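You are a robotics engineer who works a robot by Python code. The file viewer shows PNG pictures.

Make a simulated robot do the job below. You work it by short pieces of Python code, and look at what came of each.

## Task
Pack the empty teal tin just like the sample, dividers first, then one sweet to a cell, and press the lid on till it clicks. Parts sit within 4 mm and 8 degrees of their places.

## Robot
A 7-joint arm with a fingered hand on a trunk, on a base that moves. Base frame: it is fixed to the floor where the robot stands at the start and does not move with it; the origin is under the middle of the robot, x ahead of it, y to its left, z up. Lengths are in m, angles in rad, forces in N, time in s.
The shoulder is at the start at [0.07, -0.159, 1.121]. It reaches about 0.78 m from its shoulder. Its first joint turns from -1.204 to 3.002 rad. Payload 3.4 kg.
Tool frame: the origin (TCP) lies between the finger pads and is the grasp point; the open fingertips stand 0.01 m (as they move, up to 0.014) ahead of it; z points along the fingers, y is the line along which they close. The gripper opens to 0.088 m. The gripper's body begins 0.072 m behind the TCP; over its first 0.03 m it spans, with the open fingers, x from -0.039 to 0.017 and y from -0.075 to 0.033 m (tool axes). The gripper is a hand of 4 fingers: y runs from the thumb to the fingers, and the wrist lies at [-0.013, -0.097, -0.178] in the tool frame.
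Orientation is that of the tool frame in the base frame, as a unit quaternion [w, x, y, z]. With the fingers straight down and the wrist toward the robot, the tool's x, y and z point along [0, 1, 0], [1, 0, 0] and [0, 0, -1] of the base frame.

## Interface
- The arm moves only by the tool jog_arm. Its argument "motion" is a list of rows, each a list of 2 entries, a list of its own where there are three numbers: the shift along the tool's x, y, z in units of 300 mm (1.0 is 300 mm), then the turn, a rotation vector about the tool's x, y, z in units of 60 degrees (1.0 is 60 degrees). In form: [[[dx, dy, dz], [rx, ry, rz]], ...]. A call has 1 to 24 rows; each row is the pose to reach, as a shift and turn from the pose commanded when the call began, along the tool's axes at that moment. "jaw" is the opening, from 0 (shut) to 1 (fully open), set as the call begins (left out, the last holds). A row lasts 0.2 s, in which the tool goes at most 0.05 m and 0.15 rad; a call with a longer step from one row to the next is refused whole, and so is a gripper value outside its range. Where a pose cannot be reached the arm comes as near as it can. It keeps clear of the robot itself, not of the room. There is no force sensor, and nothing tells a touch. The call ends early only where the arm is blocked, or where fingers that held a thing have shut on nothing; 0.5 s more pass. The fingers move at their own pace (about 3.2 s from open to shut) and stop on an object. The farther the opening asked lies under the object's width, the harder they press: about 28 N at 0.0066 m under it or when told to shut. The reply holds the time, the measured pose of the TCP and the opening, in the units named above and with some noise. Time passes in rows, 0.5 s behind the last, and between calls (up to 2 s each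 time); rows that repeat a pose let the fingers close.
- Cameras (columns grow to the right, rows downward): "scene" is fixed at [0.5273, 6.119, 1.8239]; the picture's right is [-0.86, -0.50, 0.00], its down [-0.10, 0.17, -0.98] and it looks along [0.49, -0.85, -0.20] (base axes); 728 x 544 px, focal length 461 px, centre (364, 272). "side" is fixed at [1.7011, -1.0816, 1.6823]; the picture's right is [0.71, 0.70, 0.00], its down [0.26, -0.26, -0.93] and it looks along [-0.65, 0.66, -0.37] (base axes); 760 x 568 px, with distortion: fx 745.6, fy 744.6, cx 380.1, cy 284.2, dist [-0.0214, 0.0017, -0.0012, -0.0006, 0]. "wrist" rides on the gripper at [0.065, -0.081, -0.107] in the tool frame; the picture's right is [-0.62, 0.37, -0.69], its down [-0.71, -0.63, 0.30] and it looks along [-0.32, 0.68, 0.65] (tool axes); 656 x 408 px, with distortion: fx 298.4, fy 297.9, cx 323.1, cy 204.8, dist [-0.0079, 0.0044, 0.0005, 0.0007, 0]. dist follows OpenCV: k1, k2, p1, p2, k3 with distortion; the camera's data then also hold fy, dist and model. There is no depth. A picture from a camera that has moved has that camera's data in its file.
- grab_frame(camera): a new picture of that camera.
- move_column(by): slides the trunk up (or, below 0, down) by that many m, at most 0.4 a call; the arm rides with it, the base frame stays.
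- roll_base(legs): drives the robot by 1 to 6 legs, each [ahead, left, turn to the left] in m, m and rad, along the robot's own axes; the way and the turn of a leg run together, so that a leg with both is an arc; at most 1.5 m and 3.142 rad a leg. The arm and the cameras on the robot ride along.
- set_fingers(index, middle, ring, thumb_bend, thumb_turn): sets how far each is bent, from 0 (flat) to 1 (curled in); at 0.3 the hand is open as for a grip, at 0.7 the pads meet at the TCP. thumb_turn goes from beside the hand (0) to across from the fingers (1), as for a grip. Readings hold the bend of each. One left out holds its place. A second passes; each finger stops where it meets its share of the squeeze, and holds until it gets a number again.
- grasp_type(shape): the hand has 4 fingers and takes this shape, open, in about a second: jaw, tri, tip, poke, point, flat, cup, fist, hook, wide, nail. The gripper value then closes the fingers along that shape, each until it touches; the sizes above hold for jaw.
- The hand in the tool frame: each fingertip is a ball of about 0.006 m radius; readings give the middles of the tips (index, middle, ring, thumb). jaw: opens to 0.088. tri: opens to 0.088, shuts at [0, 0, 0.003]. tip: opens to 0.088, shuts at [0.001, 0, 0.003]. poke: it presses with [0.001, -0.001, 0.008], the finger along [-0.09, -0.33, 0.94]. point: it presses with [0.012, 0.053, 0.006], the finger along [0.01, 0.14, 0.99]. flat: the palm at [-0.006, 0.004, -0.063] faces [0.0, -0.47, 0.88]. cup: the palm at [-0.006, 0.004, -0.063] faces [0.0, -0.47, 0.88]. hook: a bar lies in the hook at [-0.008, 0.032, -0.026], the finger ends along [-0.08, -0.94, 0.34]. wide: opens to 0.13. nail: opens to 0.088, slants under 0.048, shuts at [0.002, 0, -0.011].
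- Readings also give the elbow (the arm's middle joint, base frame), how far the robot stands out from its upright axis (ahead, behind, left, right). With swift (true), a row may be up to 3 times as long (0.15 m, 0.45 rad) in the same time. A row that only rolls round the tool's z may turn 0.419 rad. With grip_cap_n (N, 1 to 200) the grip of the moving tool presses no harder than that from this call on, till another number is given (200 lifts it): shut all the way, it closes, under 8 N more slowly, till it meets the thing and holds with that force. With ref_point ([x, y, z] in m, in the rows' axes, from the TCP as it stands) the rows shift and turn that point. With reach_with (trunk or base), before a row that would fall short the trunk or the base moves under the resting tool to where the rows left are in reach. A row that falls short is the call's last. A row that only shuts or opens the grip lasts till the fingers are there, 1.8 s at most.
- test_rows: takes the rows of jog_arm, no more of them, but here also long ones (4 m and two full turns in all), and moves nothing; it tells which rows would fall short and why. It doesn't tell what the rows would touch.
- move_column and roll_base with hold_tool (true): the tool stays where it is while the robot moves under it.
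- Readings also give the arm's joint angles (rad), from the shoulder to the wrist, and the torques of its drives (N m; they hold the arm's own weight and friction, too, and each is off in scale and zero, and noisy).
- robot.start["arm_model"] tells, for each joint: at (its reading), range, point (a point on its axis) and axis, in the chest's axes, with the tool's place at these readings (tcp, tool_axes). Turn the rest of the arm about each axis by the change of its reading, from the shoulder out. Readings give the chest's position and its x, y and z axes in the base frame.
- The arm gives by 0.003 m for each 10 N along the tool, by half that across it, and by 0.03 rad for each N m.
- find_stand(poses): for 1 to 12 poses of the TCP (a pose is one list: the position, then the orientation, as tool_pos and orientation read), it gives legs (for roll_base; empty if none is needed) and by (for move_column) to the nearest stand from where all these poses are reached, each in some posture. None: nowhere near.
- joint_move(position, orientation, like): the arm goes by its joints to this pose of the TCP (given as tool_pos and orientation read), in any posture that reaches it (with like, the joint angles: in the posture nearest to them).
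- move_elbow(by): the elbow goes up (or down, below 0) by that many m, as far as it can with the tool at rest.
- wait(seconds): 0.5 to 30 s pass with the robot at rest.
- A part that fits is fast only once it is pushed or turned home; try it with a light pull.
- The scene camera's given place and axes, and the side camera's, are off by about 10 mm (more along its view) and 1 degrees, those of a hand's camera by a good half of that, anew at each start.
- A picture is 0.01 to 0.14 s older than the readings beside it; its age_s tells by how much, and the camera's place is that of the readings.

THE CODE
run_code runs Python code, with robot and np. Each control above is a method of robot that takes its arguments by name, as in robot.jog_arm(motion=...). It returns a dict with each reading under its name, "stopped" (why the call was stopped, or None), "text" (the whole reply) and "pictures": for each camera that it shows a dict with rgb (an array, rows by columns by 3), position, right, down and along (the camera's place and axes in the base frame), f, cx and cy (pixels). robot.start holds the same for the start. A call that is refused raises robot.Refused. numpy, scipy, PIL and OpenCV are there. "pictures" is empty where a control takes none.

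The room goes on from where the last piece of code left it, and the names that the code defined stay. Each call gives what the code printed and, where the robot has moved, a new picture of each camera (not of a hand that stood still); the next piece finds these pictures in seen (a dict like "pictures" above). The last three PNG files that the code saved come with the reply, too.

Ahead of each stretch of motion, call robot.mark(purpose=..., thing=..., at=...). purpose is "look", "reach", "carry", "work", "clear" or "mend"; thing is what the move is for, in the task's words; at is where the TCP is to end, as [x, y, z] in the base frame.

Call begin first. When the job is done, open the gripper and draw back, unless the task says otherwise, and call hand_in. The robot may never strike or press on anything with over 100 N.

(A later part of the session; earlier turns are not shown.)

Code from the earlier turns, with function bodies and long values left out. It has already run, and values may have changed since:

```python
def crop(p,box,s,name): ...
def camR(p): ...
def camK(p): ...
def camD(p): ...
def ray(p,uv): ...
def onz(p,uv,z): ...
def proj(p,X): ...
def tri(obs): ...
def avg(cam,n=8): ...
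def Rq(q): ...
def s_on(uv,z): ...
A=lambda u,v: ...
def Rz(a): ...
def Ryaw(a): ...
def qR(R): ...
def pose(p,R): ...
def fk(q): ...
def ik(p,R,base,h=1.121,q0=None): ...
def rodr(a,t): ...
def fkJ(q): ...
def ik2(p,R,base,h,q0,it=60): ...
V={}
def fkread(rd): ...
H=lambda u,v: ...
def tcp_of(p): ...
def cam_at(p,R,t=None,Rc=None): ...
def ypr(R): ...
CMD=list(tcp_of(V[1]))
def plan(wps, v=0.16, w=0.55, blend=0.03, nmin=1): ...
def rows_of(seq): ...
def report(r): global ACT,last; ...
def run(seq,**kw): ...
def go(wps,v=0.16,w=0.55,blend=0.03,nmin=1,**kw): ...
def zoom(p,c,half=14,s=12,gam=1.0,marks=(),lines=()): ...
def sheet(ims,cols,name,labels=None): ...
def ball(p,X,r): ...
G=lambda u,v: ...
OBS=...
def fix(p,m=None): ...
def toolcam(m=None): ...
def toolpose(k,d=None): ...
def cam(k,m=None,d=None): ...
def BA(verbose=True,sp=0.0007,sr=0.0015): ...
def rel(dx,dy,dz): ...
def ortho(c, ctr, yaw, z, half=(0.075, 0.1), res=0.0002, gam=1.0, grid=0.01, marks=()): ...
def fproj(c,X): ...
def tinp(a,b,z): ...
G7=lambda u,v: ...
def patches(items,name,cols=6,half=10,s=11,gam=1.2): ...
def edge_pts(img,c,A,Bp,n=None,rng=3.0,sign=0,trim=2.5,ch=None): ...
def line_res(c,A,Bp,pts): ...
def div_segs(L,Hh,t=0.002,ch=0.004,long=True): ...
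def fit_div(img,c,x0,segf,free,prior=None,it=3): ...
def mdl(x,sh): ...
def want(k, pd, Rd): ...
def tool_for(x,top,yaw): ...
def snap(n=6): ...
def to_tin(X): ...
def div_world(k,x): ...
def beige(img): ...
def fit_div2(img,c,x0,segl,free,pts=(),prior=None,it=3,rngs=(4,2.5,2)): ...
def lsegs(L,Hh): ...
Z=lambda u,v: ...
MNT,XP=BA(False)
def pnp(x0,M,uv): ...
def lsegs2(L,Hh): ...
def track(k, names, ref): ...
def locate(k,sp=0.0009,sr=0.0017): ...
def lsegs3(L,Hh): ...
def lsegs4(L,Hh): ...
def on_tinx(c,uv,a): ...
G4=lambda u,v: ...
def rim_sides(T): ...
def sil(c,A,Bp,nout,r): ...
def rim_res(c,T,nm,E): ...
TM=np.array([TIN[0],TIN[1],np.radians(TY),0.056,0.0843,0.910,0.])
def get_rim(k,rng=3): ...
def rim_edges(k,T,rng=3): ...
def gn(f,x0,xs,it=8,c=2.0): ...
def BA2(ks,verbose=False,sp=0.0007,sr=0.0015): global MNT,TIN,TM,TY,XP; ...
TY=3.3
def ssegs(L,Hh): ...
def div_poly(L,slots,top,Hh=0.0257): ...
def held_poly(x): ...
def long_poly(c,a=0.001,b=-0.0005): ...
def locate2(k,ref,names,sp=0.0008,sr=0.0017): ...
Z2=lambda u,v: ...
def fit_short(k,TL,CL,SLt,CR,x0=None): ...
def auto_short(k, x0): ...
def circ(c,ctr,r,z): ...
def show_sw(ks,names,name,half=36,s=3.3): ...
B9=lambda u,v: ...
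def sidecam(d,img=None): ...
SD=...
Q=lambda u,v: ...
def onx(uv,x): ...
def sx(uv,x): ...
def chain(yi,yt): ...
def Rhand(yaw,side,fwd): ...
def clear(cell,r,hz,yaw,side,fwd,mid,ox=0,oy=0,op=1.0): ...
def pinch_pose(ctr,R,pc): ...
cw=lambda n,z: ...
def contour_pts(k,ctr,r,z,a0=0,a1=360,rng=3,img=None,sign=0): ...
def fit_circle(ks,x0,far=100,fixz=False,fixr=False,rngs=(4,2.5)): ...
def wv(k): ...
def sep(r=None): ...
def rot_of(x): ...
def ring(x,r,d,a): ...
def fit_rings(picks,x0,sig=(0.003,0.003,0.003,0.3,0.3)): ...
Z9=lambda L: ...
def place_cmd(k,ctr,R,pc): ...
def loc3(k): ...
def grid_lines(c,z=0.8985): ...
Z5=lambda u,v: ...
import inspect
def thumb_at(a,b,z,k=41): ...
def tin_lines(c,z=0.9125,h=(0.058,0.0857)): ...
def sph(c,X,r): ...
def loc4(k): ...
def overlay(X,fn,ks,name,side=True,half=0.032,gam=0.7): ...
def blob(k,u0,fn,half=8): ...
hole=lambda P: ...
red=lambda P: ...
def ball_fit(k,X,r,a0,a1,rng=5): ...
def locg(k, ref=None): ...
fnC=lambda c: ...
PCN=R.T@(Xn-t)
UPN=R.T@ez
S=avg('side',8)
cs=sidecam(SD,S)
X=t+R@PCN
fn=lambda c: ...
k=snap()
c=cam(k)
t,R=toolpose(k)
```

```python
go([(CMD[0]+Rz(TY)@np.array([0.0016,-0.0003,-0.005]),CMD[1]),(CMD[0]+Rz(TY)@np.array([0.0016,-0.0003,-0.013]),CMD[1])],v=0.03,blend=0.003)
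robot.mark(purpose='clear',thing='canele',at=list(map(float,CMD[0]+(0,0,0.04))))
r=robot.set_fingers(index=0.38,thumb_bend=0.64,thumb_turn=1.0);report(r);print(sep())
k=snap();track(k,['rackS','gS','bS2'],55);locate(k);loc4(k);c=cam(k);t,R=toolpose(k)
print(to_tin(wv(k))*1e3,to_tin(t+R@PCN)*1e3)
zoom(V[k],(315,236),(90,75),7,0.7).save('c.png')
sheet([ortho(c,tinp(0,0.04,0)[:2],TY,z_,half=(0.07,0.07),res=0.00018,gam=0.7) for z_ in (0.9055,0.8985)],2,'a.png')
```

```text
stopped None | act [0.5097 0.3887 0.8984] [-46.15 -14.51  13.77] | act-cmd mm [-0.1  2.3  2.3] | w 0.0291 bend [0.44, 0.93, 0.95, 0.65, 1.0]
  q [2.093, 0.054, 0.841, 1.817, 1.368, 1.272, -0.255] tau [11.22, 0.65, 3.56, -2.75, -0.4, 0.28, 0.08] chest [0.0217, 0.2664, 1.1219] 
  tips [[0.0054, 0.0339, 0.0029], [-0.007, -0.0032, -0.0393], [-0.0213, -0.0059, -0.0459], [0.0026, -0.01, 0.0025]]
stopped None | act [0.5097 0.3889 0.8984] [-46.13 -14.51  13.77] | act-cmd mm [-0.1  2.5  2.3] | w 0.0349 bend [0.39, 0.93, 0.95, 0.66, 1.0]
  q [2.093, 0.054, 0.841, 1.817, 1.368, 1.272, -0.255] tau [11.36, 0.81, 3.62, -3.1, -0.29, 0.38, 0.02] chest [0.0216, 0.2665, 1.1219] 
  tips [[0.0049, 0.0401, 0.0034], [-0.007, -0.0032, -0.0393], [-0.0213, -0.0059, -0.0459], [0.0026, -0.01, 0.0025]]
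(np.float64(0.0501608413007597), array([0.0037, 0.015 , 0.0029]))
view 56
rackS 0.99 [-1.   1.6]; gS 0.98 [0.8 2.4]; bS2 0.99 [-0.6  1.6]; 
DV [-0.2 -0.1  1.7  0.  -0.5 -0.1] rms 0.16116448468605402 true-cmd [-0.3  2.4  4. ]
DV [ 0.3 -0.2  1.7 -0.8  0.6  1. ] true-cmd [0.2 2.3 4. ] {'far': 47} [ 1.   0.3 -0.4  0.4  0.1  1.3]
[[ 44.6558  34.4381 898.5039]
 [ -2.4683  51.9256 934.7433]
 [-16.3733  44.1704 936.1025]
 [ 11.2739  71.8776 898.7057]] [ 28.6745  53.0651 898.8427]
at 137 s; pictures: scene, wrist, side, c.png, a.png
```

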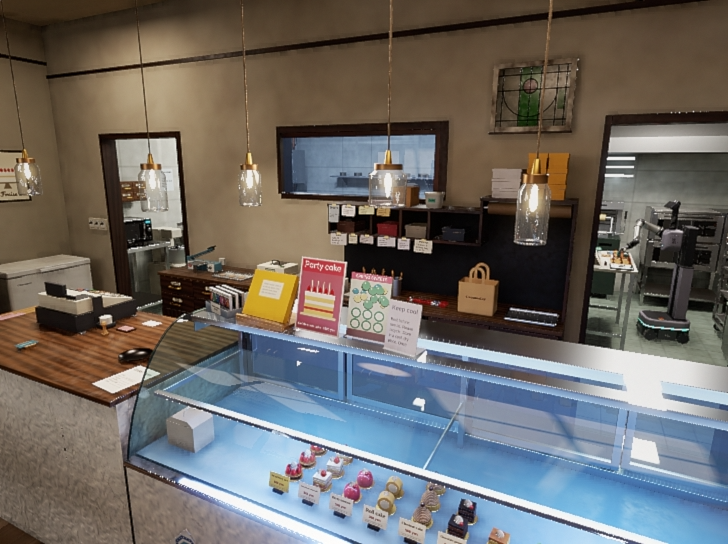

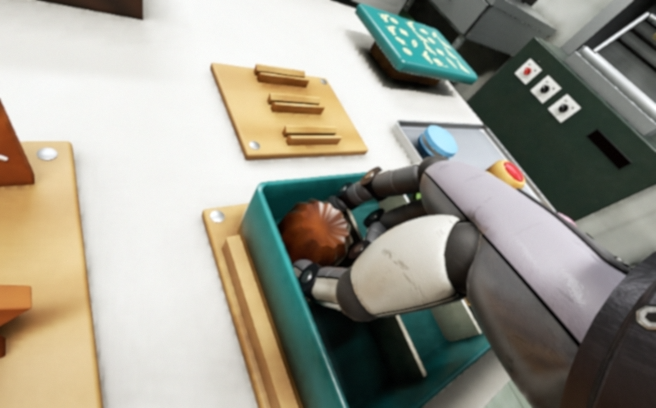

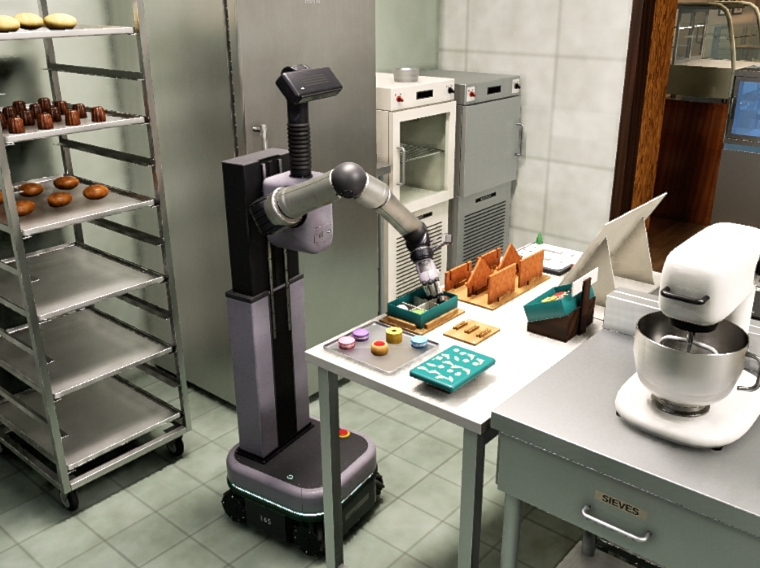

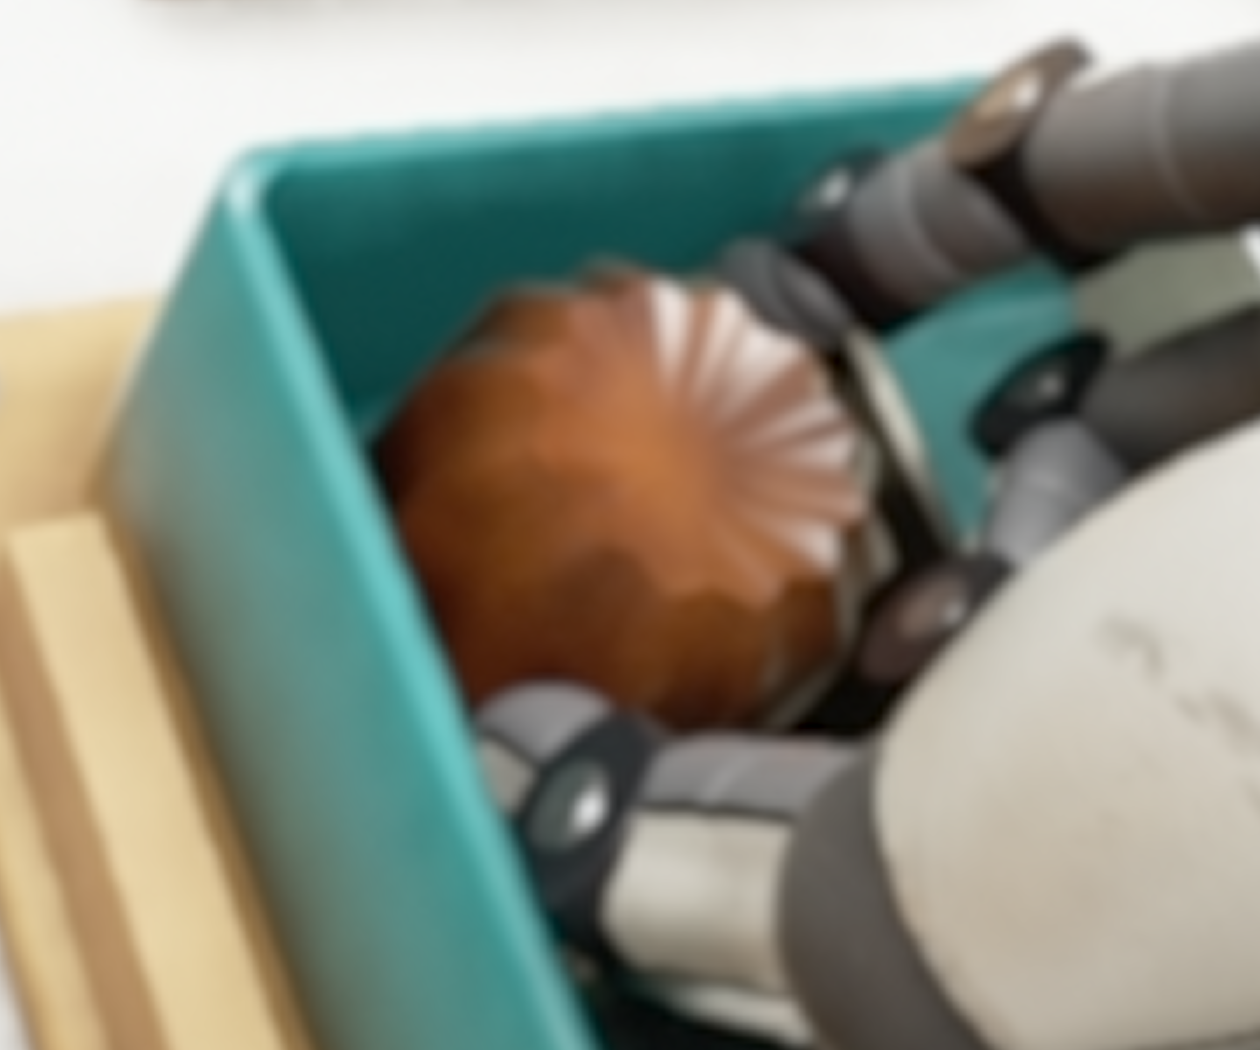

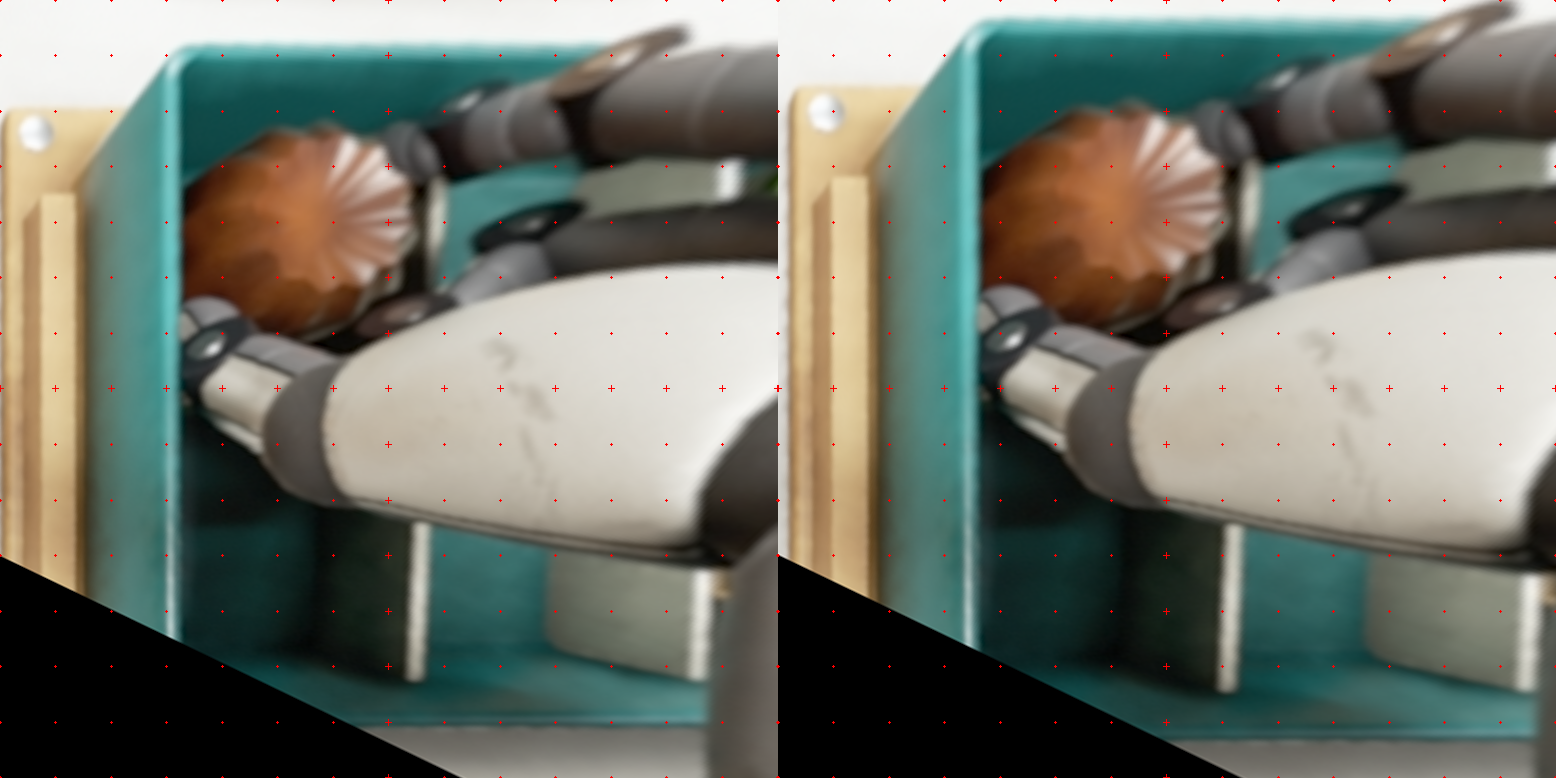

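```python
p0,Rc=CMD[0].copy(),CMD[1].copy();d=Rz(TY)@np.array([-0.0016,0.0015,0.0])
run([(p0+d/2,Rc),(p0+d,Rc),(p0+d+(0,0,0.001),Rc)]+[(p0+d+(0.0003,-0.0005,h),Rc) for h in (0.004,0.009,0.016,0.024,0.031,0.035)])
k=snap();track(k,['rackS','gS','bS2'],54);locate(k);loc4(k);c=cam(k);t,R=toolpose(k)
print(to_tin(wv(k))*1e3)
zoom(V[k],(300,266),(90,75),7,0.7).save('c.png')
sheet([ortho(c,tinp(0,0.04,0)[:2],TY,z_,half=(0.07,0.07),res=0.00018,gam=0.7) for z_ in (0.906,0.8985)],2,'a.png')
```

```text
stopped None | act [0.5087 0.3904 0.933 ] [-46.12 -14.45  13.65] | act-cmd mm [0.2 3.  1.9] | w 0.0391 bend [0.38, 0.93, 0.95, 0.64, 1.0]
  q [2.162, 0.086, 0.888, 1.831, 1.433, 1.304, -0.319] tau [11.72, 1.68, 3.93, -3.5, -0.24, 0.39, -0.03] chest [0.0216, 0.2665, 1.1219] 
  tips [[0.0055, 0.0416, 0.0032], [-0.007, -0.0032, -0.0393], [-0.0213, -0.0059, -0.0459], [0.0008, -0.0129, 0.0025]]
view 57
rackS 0.99 [-0.2  1.4]; gS 0.98 [0.2 2.2]; bS2 0.99 [0.  1.8]; 
DV [ 0.3 -0.   1.3  0.2 -0.6 -0.3] rms 0.15192633905664144 true-cmd [0.5 3.  3.2]
DV [ 1.4 -0.1  0.8 -0.8  0.9  1.1] true-cmd [1.7 2.9 2.7] {'far': 34, 'near': 10} [ 1.4  0.7 -0.7  0.8  0.6  2.4]
[[ 46.195   35.0775 932.5822]
 [ -2.2092  53.4731 968.4733]
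 [-16.1089  45.7149 969.8698]
 [  8.327   74.5514 931.7736]]
at 139 s; pictures: scene, wrist, side, c.png, a.png
```

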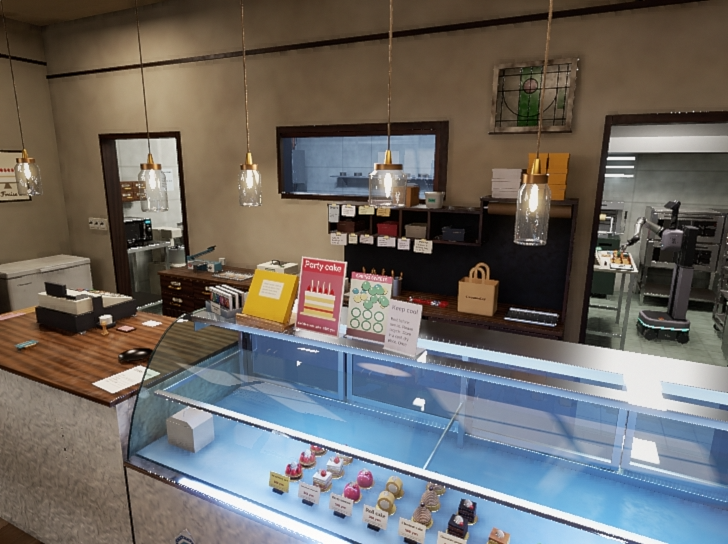

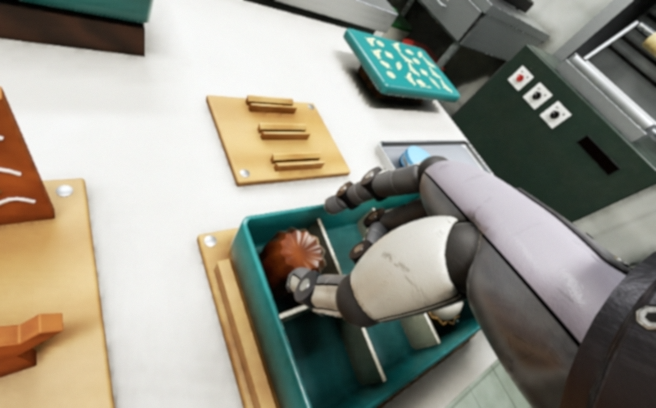

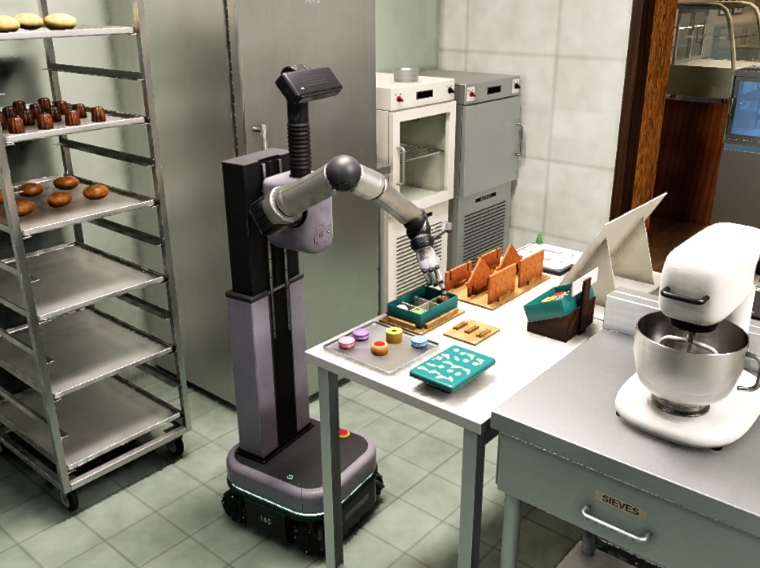

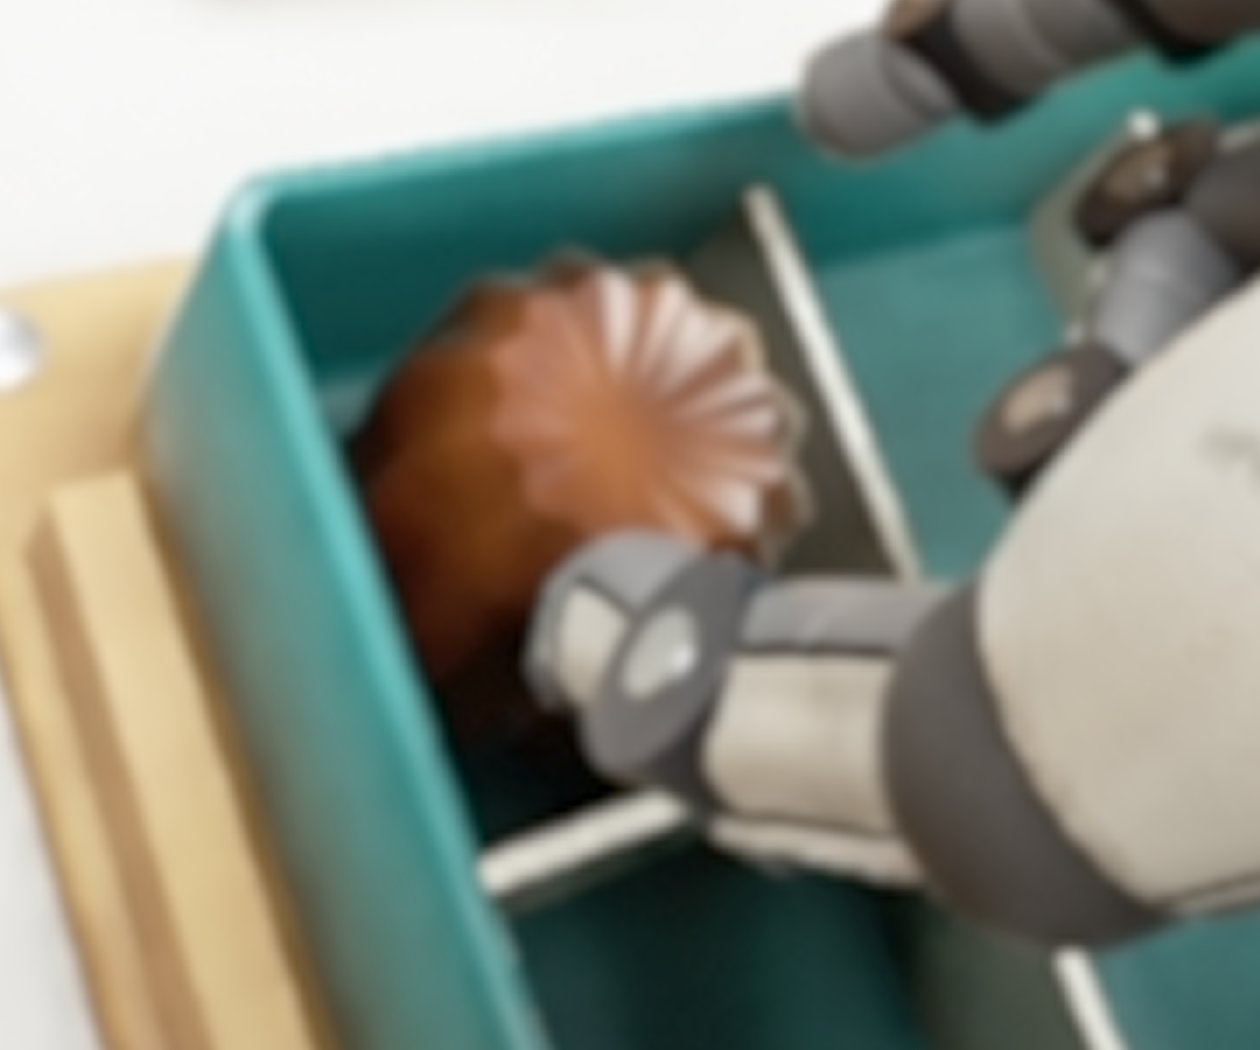

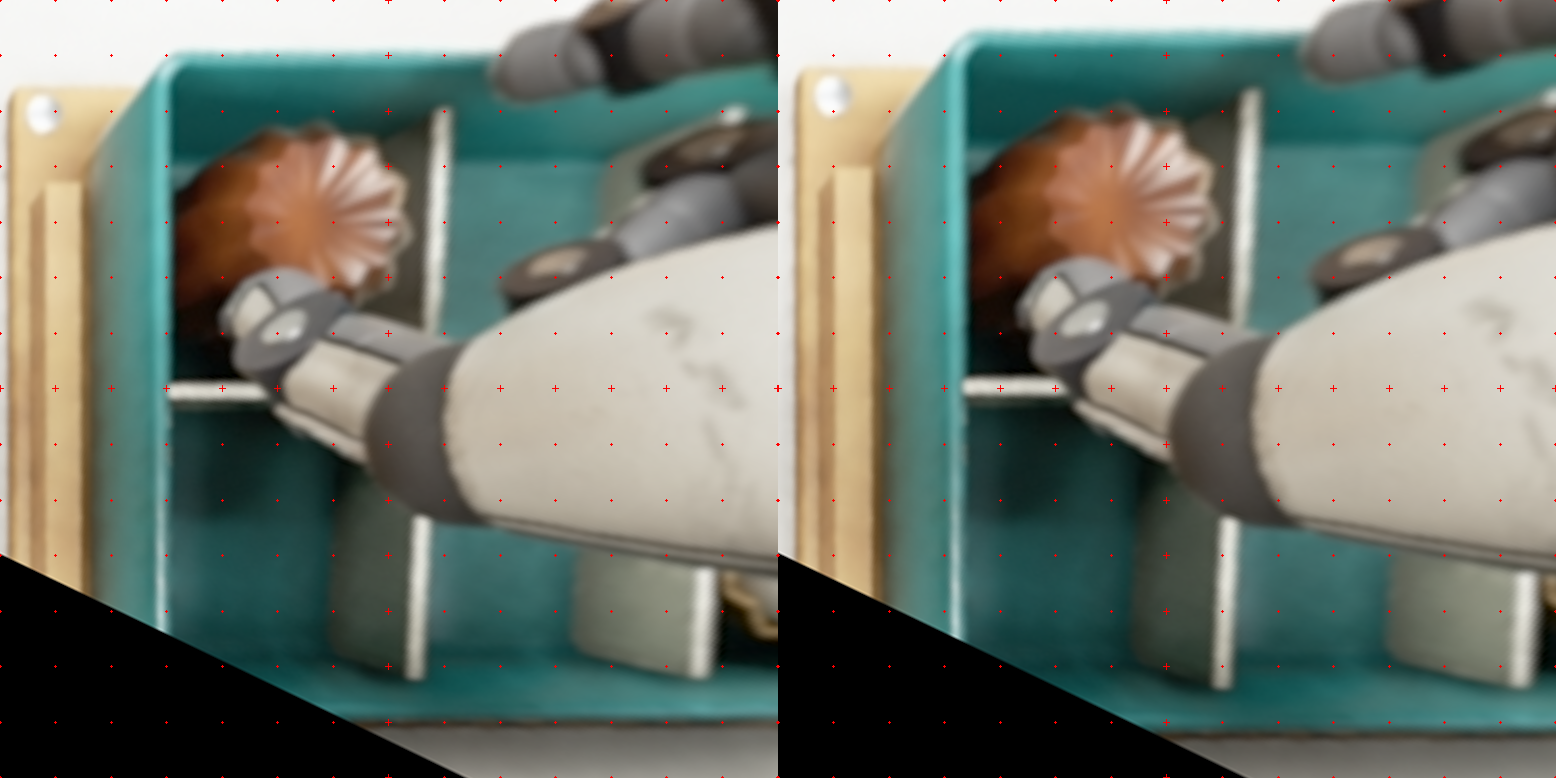

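```python
p0,Rc=CMD[0].copy(),CMD[1].copy();d=Rz(TY)@np.array([0.0016,-0.0006,0.0])
robot.mark(purpose='mend',thing='canele',at=list(map(float,p0+d-(0,0,0.035))))
go([(p0+d-(0,0,0.01),Rc),(p0+d-(0,0,0.035),Rc)],v=0.05,blend=0.004)
k0=snap(4)
r=robot.set_fingers(index=0.435,thumb_turn=1.0);report(r);print(sep())
k=snap();track(k,['rackS','gS','bS2'],56);locate(k);c=cam(k);t,R=toolpose(k)
print(to_tin(wv(k))*1e3)
sheet([zoom(V[kk],(315,236),(60,60),6,0.7) for kk in (56,k0,k)],3,'c.png')
sheet([ortho(c,tinp(0,0.04,0)[:2],TY,z_,half=(0.07,0.07),res=0.00018,gam=0.7) for z_ in (0.906,0.9125)],2,'a.png')
```

```text
stopped None | act [0.511  0.3889 0.8981] [-46.14 -14.43  13.79] | act-cmd mm [1.  2.  1.9] | w 0.038 bend [0.38, 0.93, 0.95, 0.64, 1.0]
  q [2.091, 0.052, 0.84, 1.812, 1.368, 1.269, -0.257] tau [11.05, 0.67, 3.57, -3.07, -0.25, 0.34, 0.02] chest [0.0216, 0.2664, 1.1219] 
  tips [[0.0055, 0.0416, 0.0032], [-0.007, -0.0032, -0.0393], [-0.0213, -0.0059, -0.0459], [0.0003, -0.0122, 0.002]]
view 58
stopped None | act [0.5112 0.3887 0.898 ] [-46.14 -14.43  13.81] | act-cmd mm [1.2 1.8 1.9] | w 0.0339 bend [0.43, 0.93, 0.95, 0.63, 1.0]
  q [2.091, 0.052, 0.84, 1.812, 1.368, 1.269, -0.257] tau [11.41, 0.66, 4.01, -2.95, -0.26, 0.26, 0.03] chest [0.0217, 0.2663, 1.1219] 
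  tips [[0.0049, 0.0354, 0.002], [-0.007, -0.0032, -0.0393], [-0.0213, -0.0059, -0.0459], [-0.0007, -0.0127, 0.0012]]
(np.float64(0.04843149801523798), array([0.0021, 0.0114, 0.0016]))
view 59
rackS 1.0 [0. 1.]; gS 0.99 [1.6 1.2]; bS2 1.0 [0.2 0.8]; 
DV [-0.5  0.4  1.3  0.1 -0.4 -0. ] rms 0.16444997110120352 true-cmd [0.6 2.2 3.1]
[[ 42.0553  38.04   898.9307]
 [ -1.7243  52.1533 933.8795]
 [-15.6357  44.4082 935.2313]
 [  7.5678  72.0299 897.9801]]
at 142 s; pictures: scene, wrist, side, a.png
```

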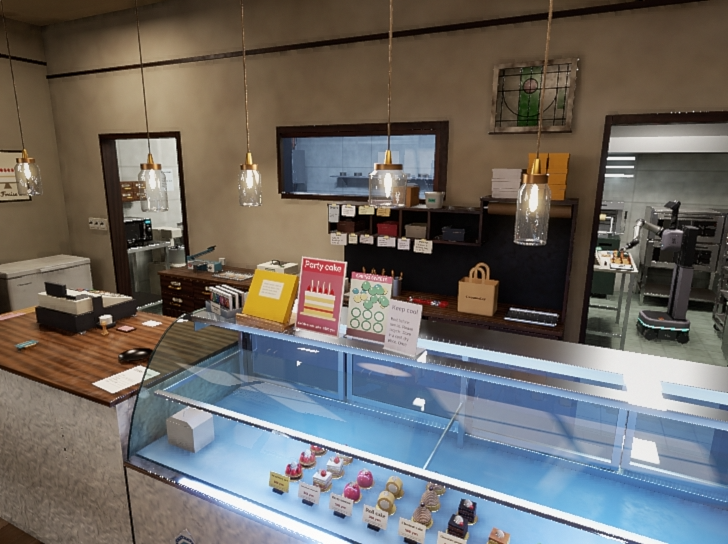

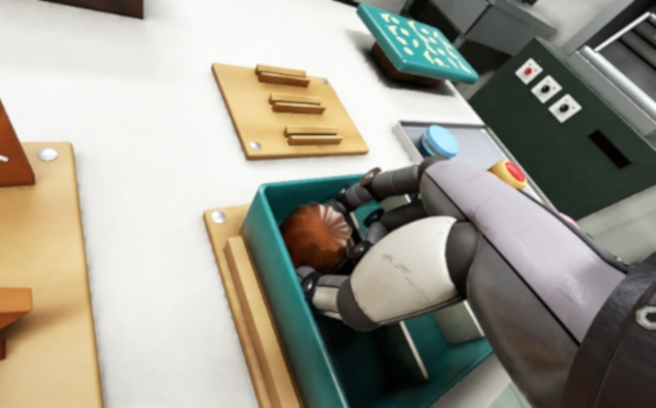

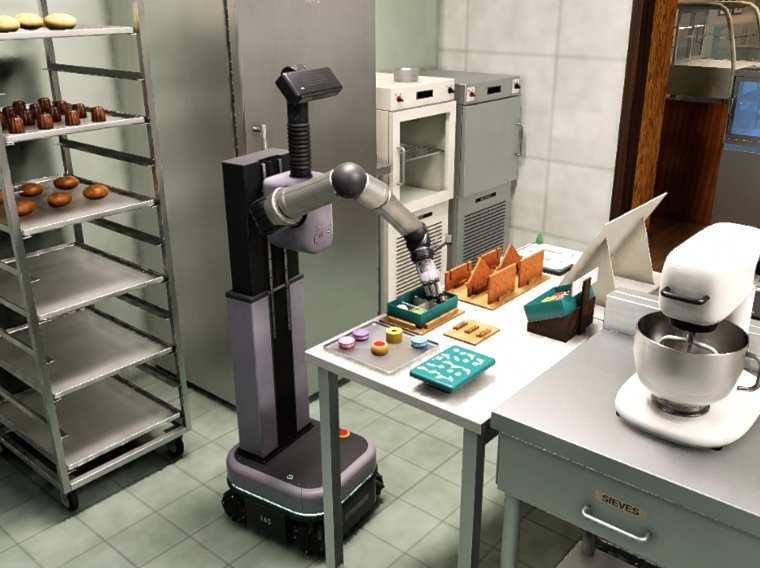

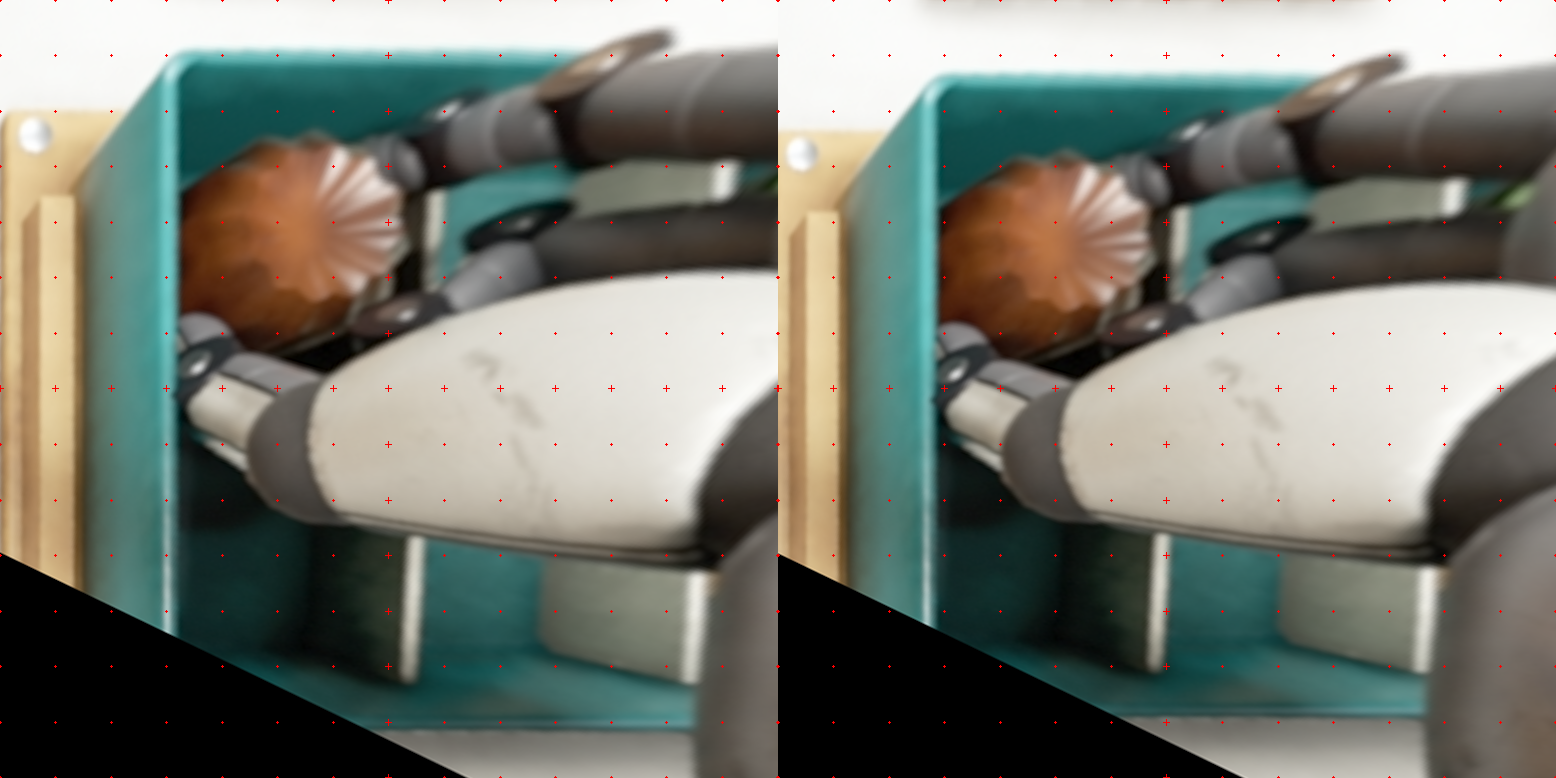

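```python
robot.mark(purpose='clear',thing='canele',at=list(map(float,CMD[0]+(0,0,0.036))))
r=robot.set_fingers(index=0.39,thumb_turn=1.0);report(r);print(sep())
p0,Rc=CMD[0].copy(),CMD[1].copy()
run([(p0+(0.0,-0.0005,h),Rc) for h in (0.002,0.006,0.012,0.02,0.028,0.034,0.036)])
k=snap();track(k,['rackS','gS','bS2'],57);locate(k);c=cam(k);t,R=toolpose(k)
sheet([ortho(c,tinp(0,0.04,0)[:2],TY,z_,half=(0.07,0.07),res=0.00018,gam=0.7) for z_ in (0.906,0.9125)],2,'a.png')
S=avg('side',8);cs=sidecam(SD,S)
X=cw('canele',0.897)
zoom(cs,proj(cs,tinp(0,0,0.9)),(42,26),16,0.8,lines=fn(cs)[1:]+tin_lines(cs)+[sph(cs,cw('white',0.8915),0.0172),circ(cs,cw('green',0),0.0205,0.899)]).save('c.png')
```

```text
stopped None | act [0.5111 0.3884 0.8976] [-46.06 -14.45  13.73] | act-cmd mm [1.  1.5 1.4] | w 0.0375 bend [0.39, 0.93, 0.95, 0.62, 1.0]
  q [2.091, 0.052, 0.838, 1.812, 1.368, 1.269, -0.257] tau [11.22, 1.02, 4.38, -2.47, -0.31, -0.03, 0.02] chest [0.0219, 0.266, 1.1219] 
  tips [[0.0046, 0.0388, 0.0037], [-0.007, -0.0032, -0.0393], [-0.0213, -0.0059, -0.0459], [0.0002, -0.0134, 0.0029]]
(np.float64(0.052391220638576465), array([0.0024, 0.0127, 0.0033]))
stopped None | act [0.5106 0.3894 0.9342] [-46.11 -14.59  13.78] | act-cmd mm [0.5 3.1 2. ] | w 0.0375 bend [0.39, 0.93, 0.95, 0.65, 1.0]
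  q [2.166, 0.089, 0.885, 1.831, 1.433, 1.3, -0.323] tau [11.82, 1.64, 3.92, -3.03, -0.23, 0.41, 0.0] chest [0.0216, 0.2664, 1.1219] 
  tips [[0.0046, 0.0388, 0.0037], [-0.007, -0.0032, -0.0393], [-0.0213, -0.0059, -0.0459], [-0.0001, -0.0138, 0.0035]]
view 60
rackS 1.0 [-0.4  1.4]; gS 0.99 [-1.6  1.6]; bS2 0.99 [-0.8  2. ]; 
DV [ 0.2 -0.6  0.7 -0.1 -0.4 -0.3] rms 0.1171926129193285 true-cmd [0.7 2.4 2.7]
at 145 s; pictures: scene, wrist, side, a.png, c.png
```

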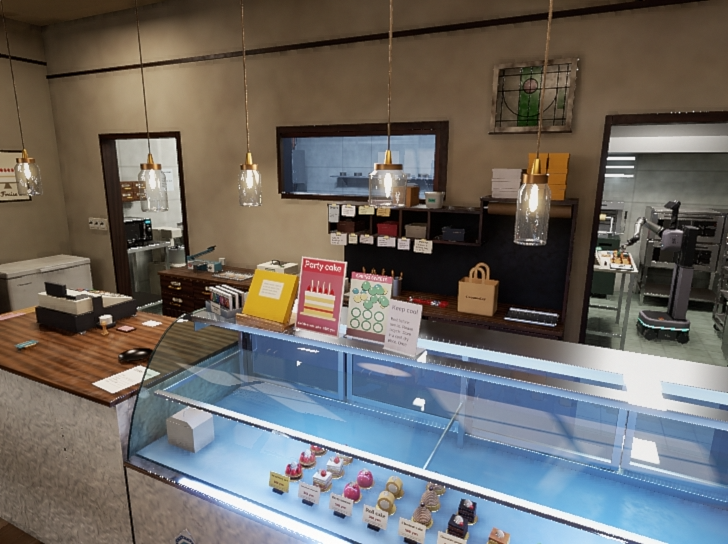

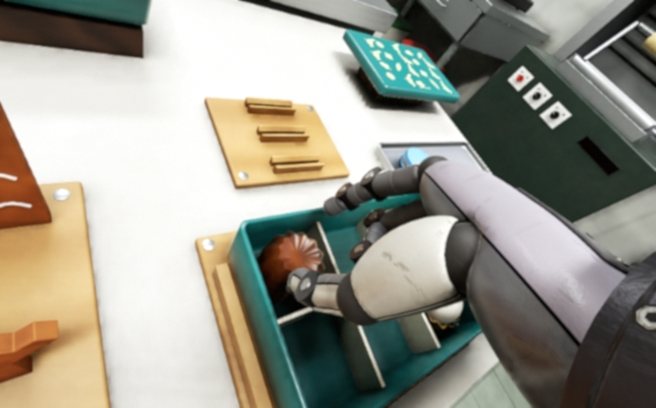

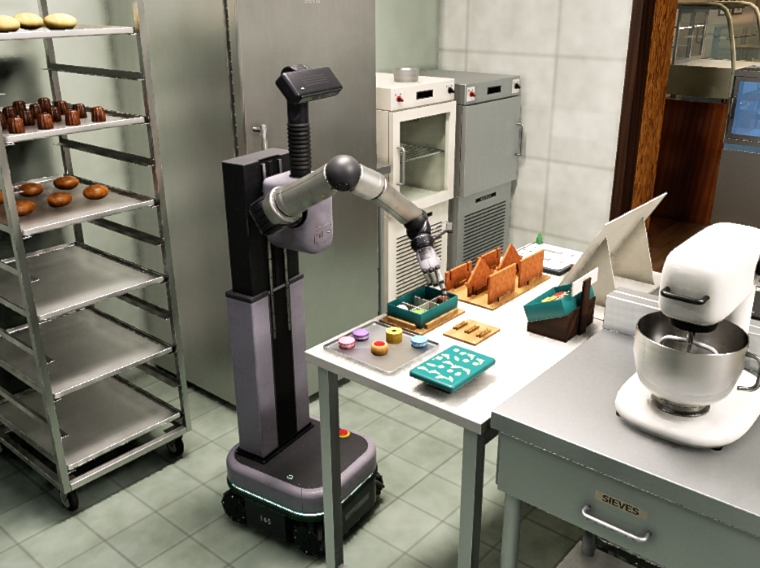

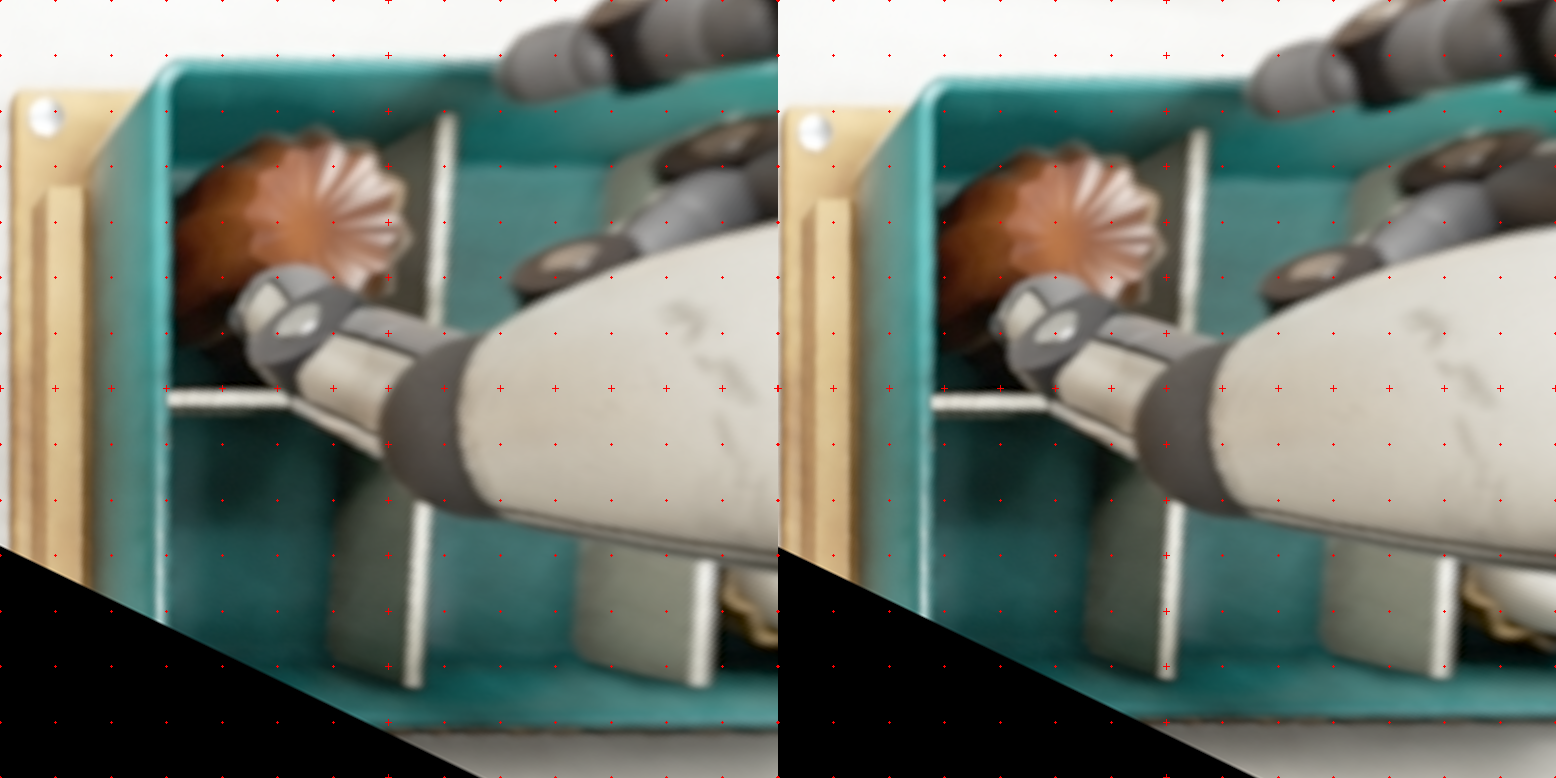

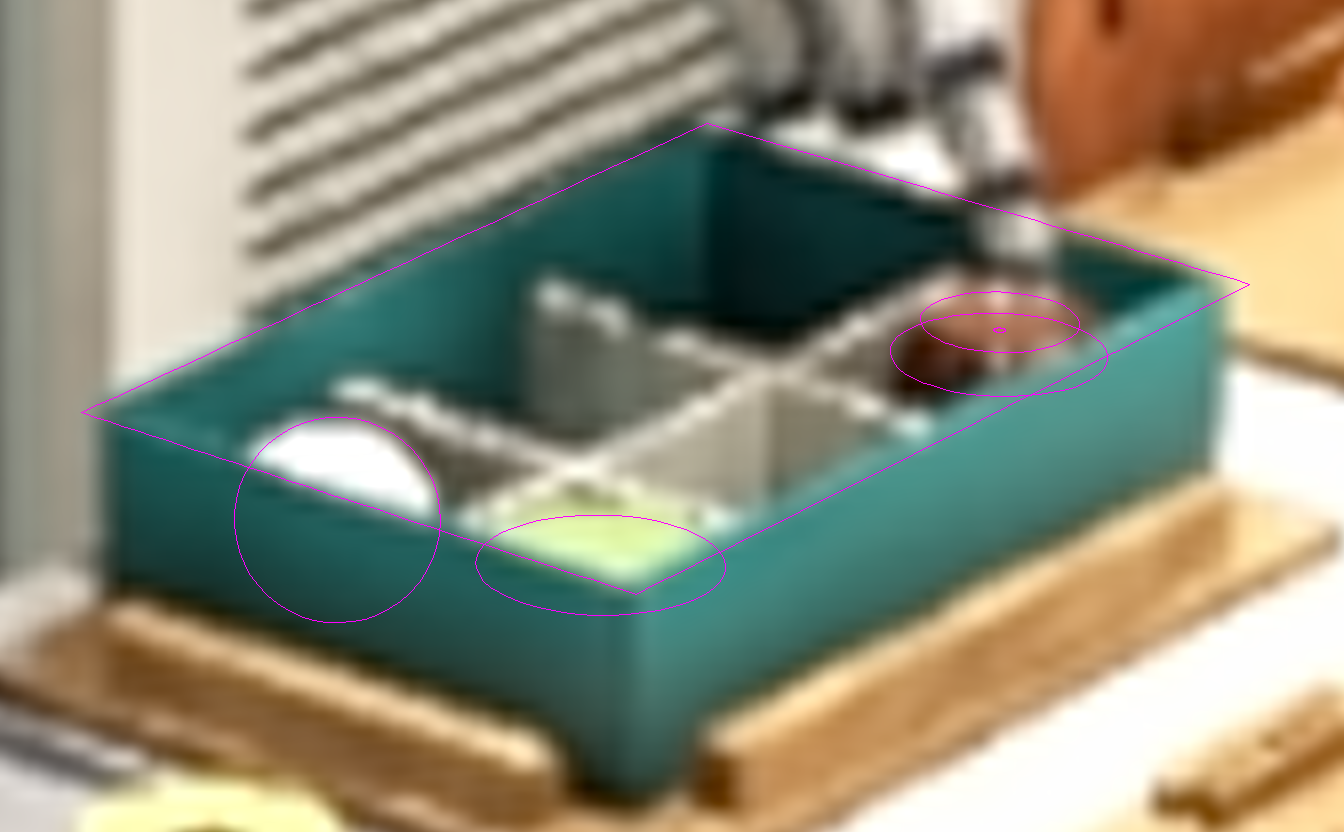

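```python
Rp=Rhand(TY-49,0,8);pcp=np.array([0.0025,0.020,0.003])
PK=XP['_pink'].copy()
pre=pinch_pose(np.r_[PK[:2],0.903],Rp,pcp)
robot.mark(purpose='reach',thing='pink macaron',at=list(map(float,pinch_pose(np.r_[PK[:2],0.877],Rp,pcp)[0])))
via=(tinp(0.016,-0.005,0.945),Rp)
print(robot.test_rows(motion=rows_of([via,pre,(pre[0]-(0,0,0.027),Rp)]))['text'])
go([via],v=0.12)
k=snap();c=cam(k);print(to_tin(c['position']))
crop(V[k],(0,0,656,408),2,'a.png')
fnP=lambda c:[circ(c,PK,0.021,0.866),circ(c,PK,0.021,0.882),circ(c,PK,0.001,0.8846)]
overlay(PK-(0,0,0.01),fnP,[1,2,43,46],'b.png')
```

```text
every row is in reach
fingertips at the last pose, as now bent (base frame): [[0.501, 0.04, 0.87], [0.468, 0.057, 0.919], [0.457, 0.049, 0.926], [0.462, 0.073, 0.879]]
stopped None | act [0.5145 0.3239 0.9473] [-45.96   5.61   5.99] | act-cmd mm [-0.4  1.9  2.3] | w 0.0375 bend [0.39, 0.93, 0.95, 0.65, 1.0]
  q [2.176, 0.293, 0.894, 1.749, 1.693, 1.365, -0.874] tau [11.5, 0.46, 3.97, -3.06, -0.25, 0.22, 0.01] chest [0.0217, 0.2661, 1.1219] 
  tips [[0.0046, 0.0388, 0.0037], [-0.007, -0.0032, -0.0393], [-0.0213, -0.0059, -0.0459], [-0.0001, -0.0138, 0.0035]]
view 61
[0.0213 0.0896 1.0688]
at 147 s; pictures: scene, wrist, side, a.png, b.png
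```

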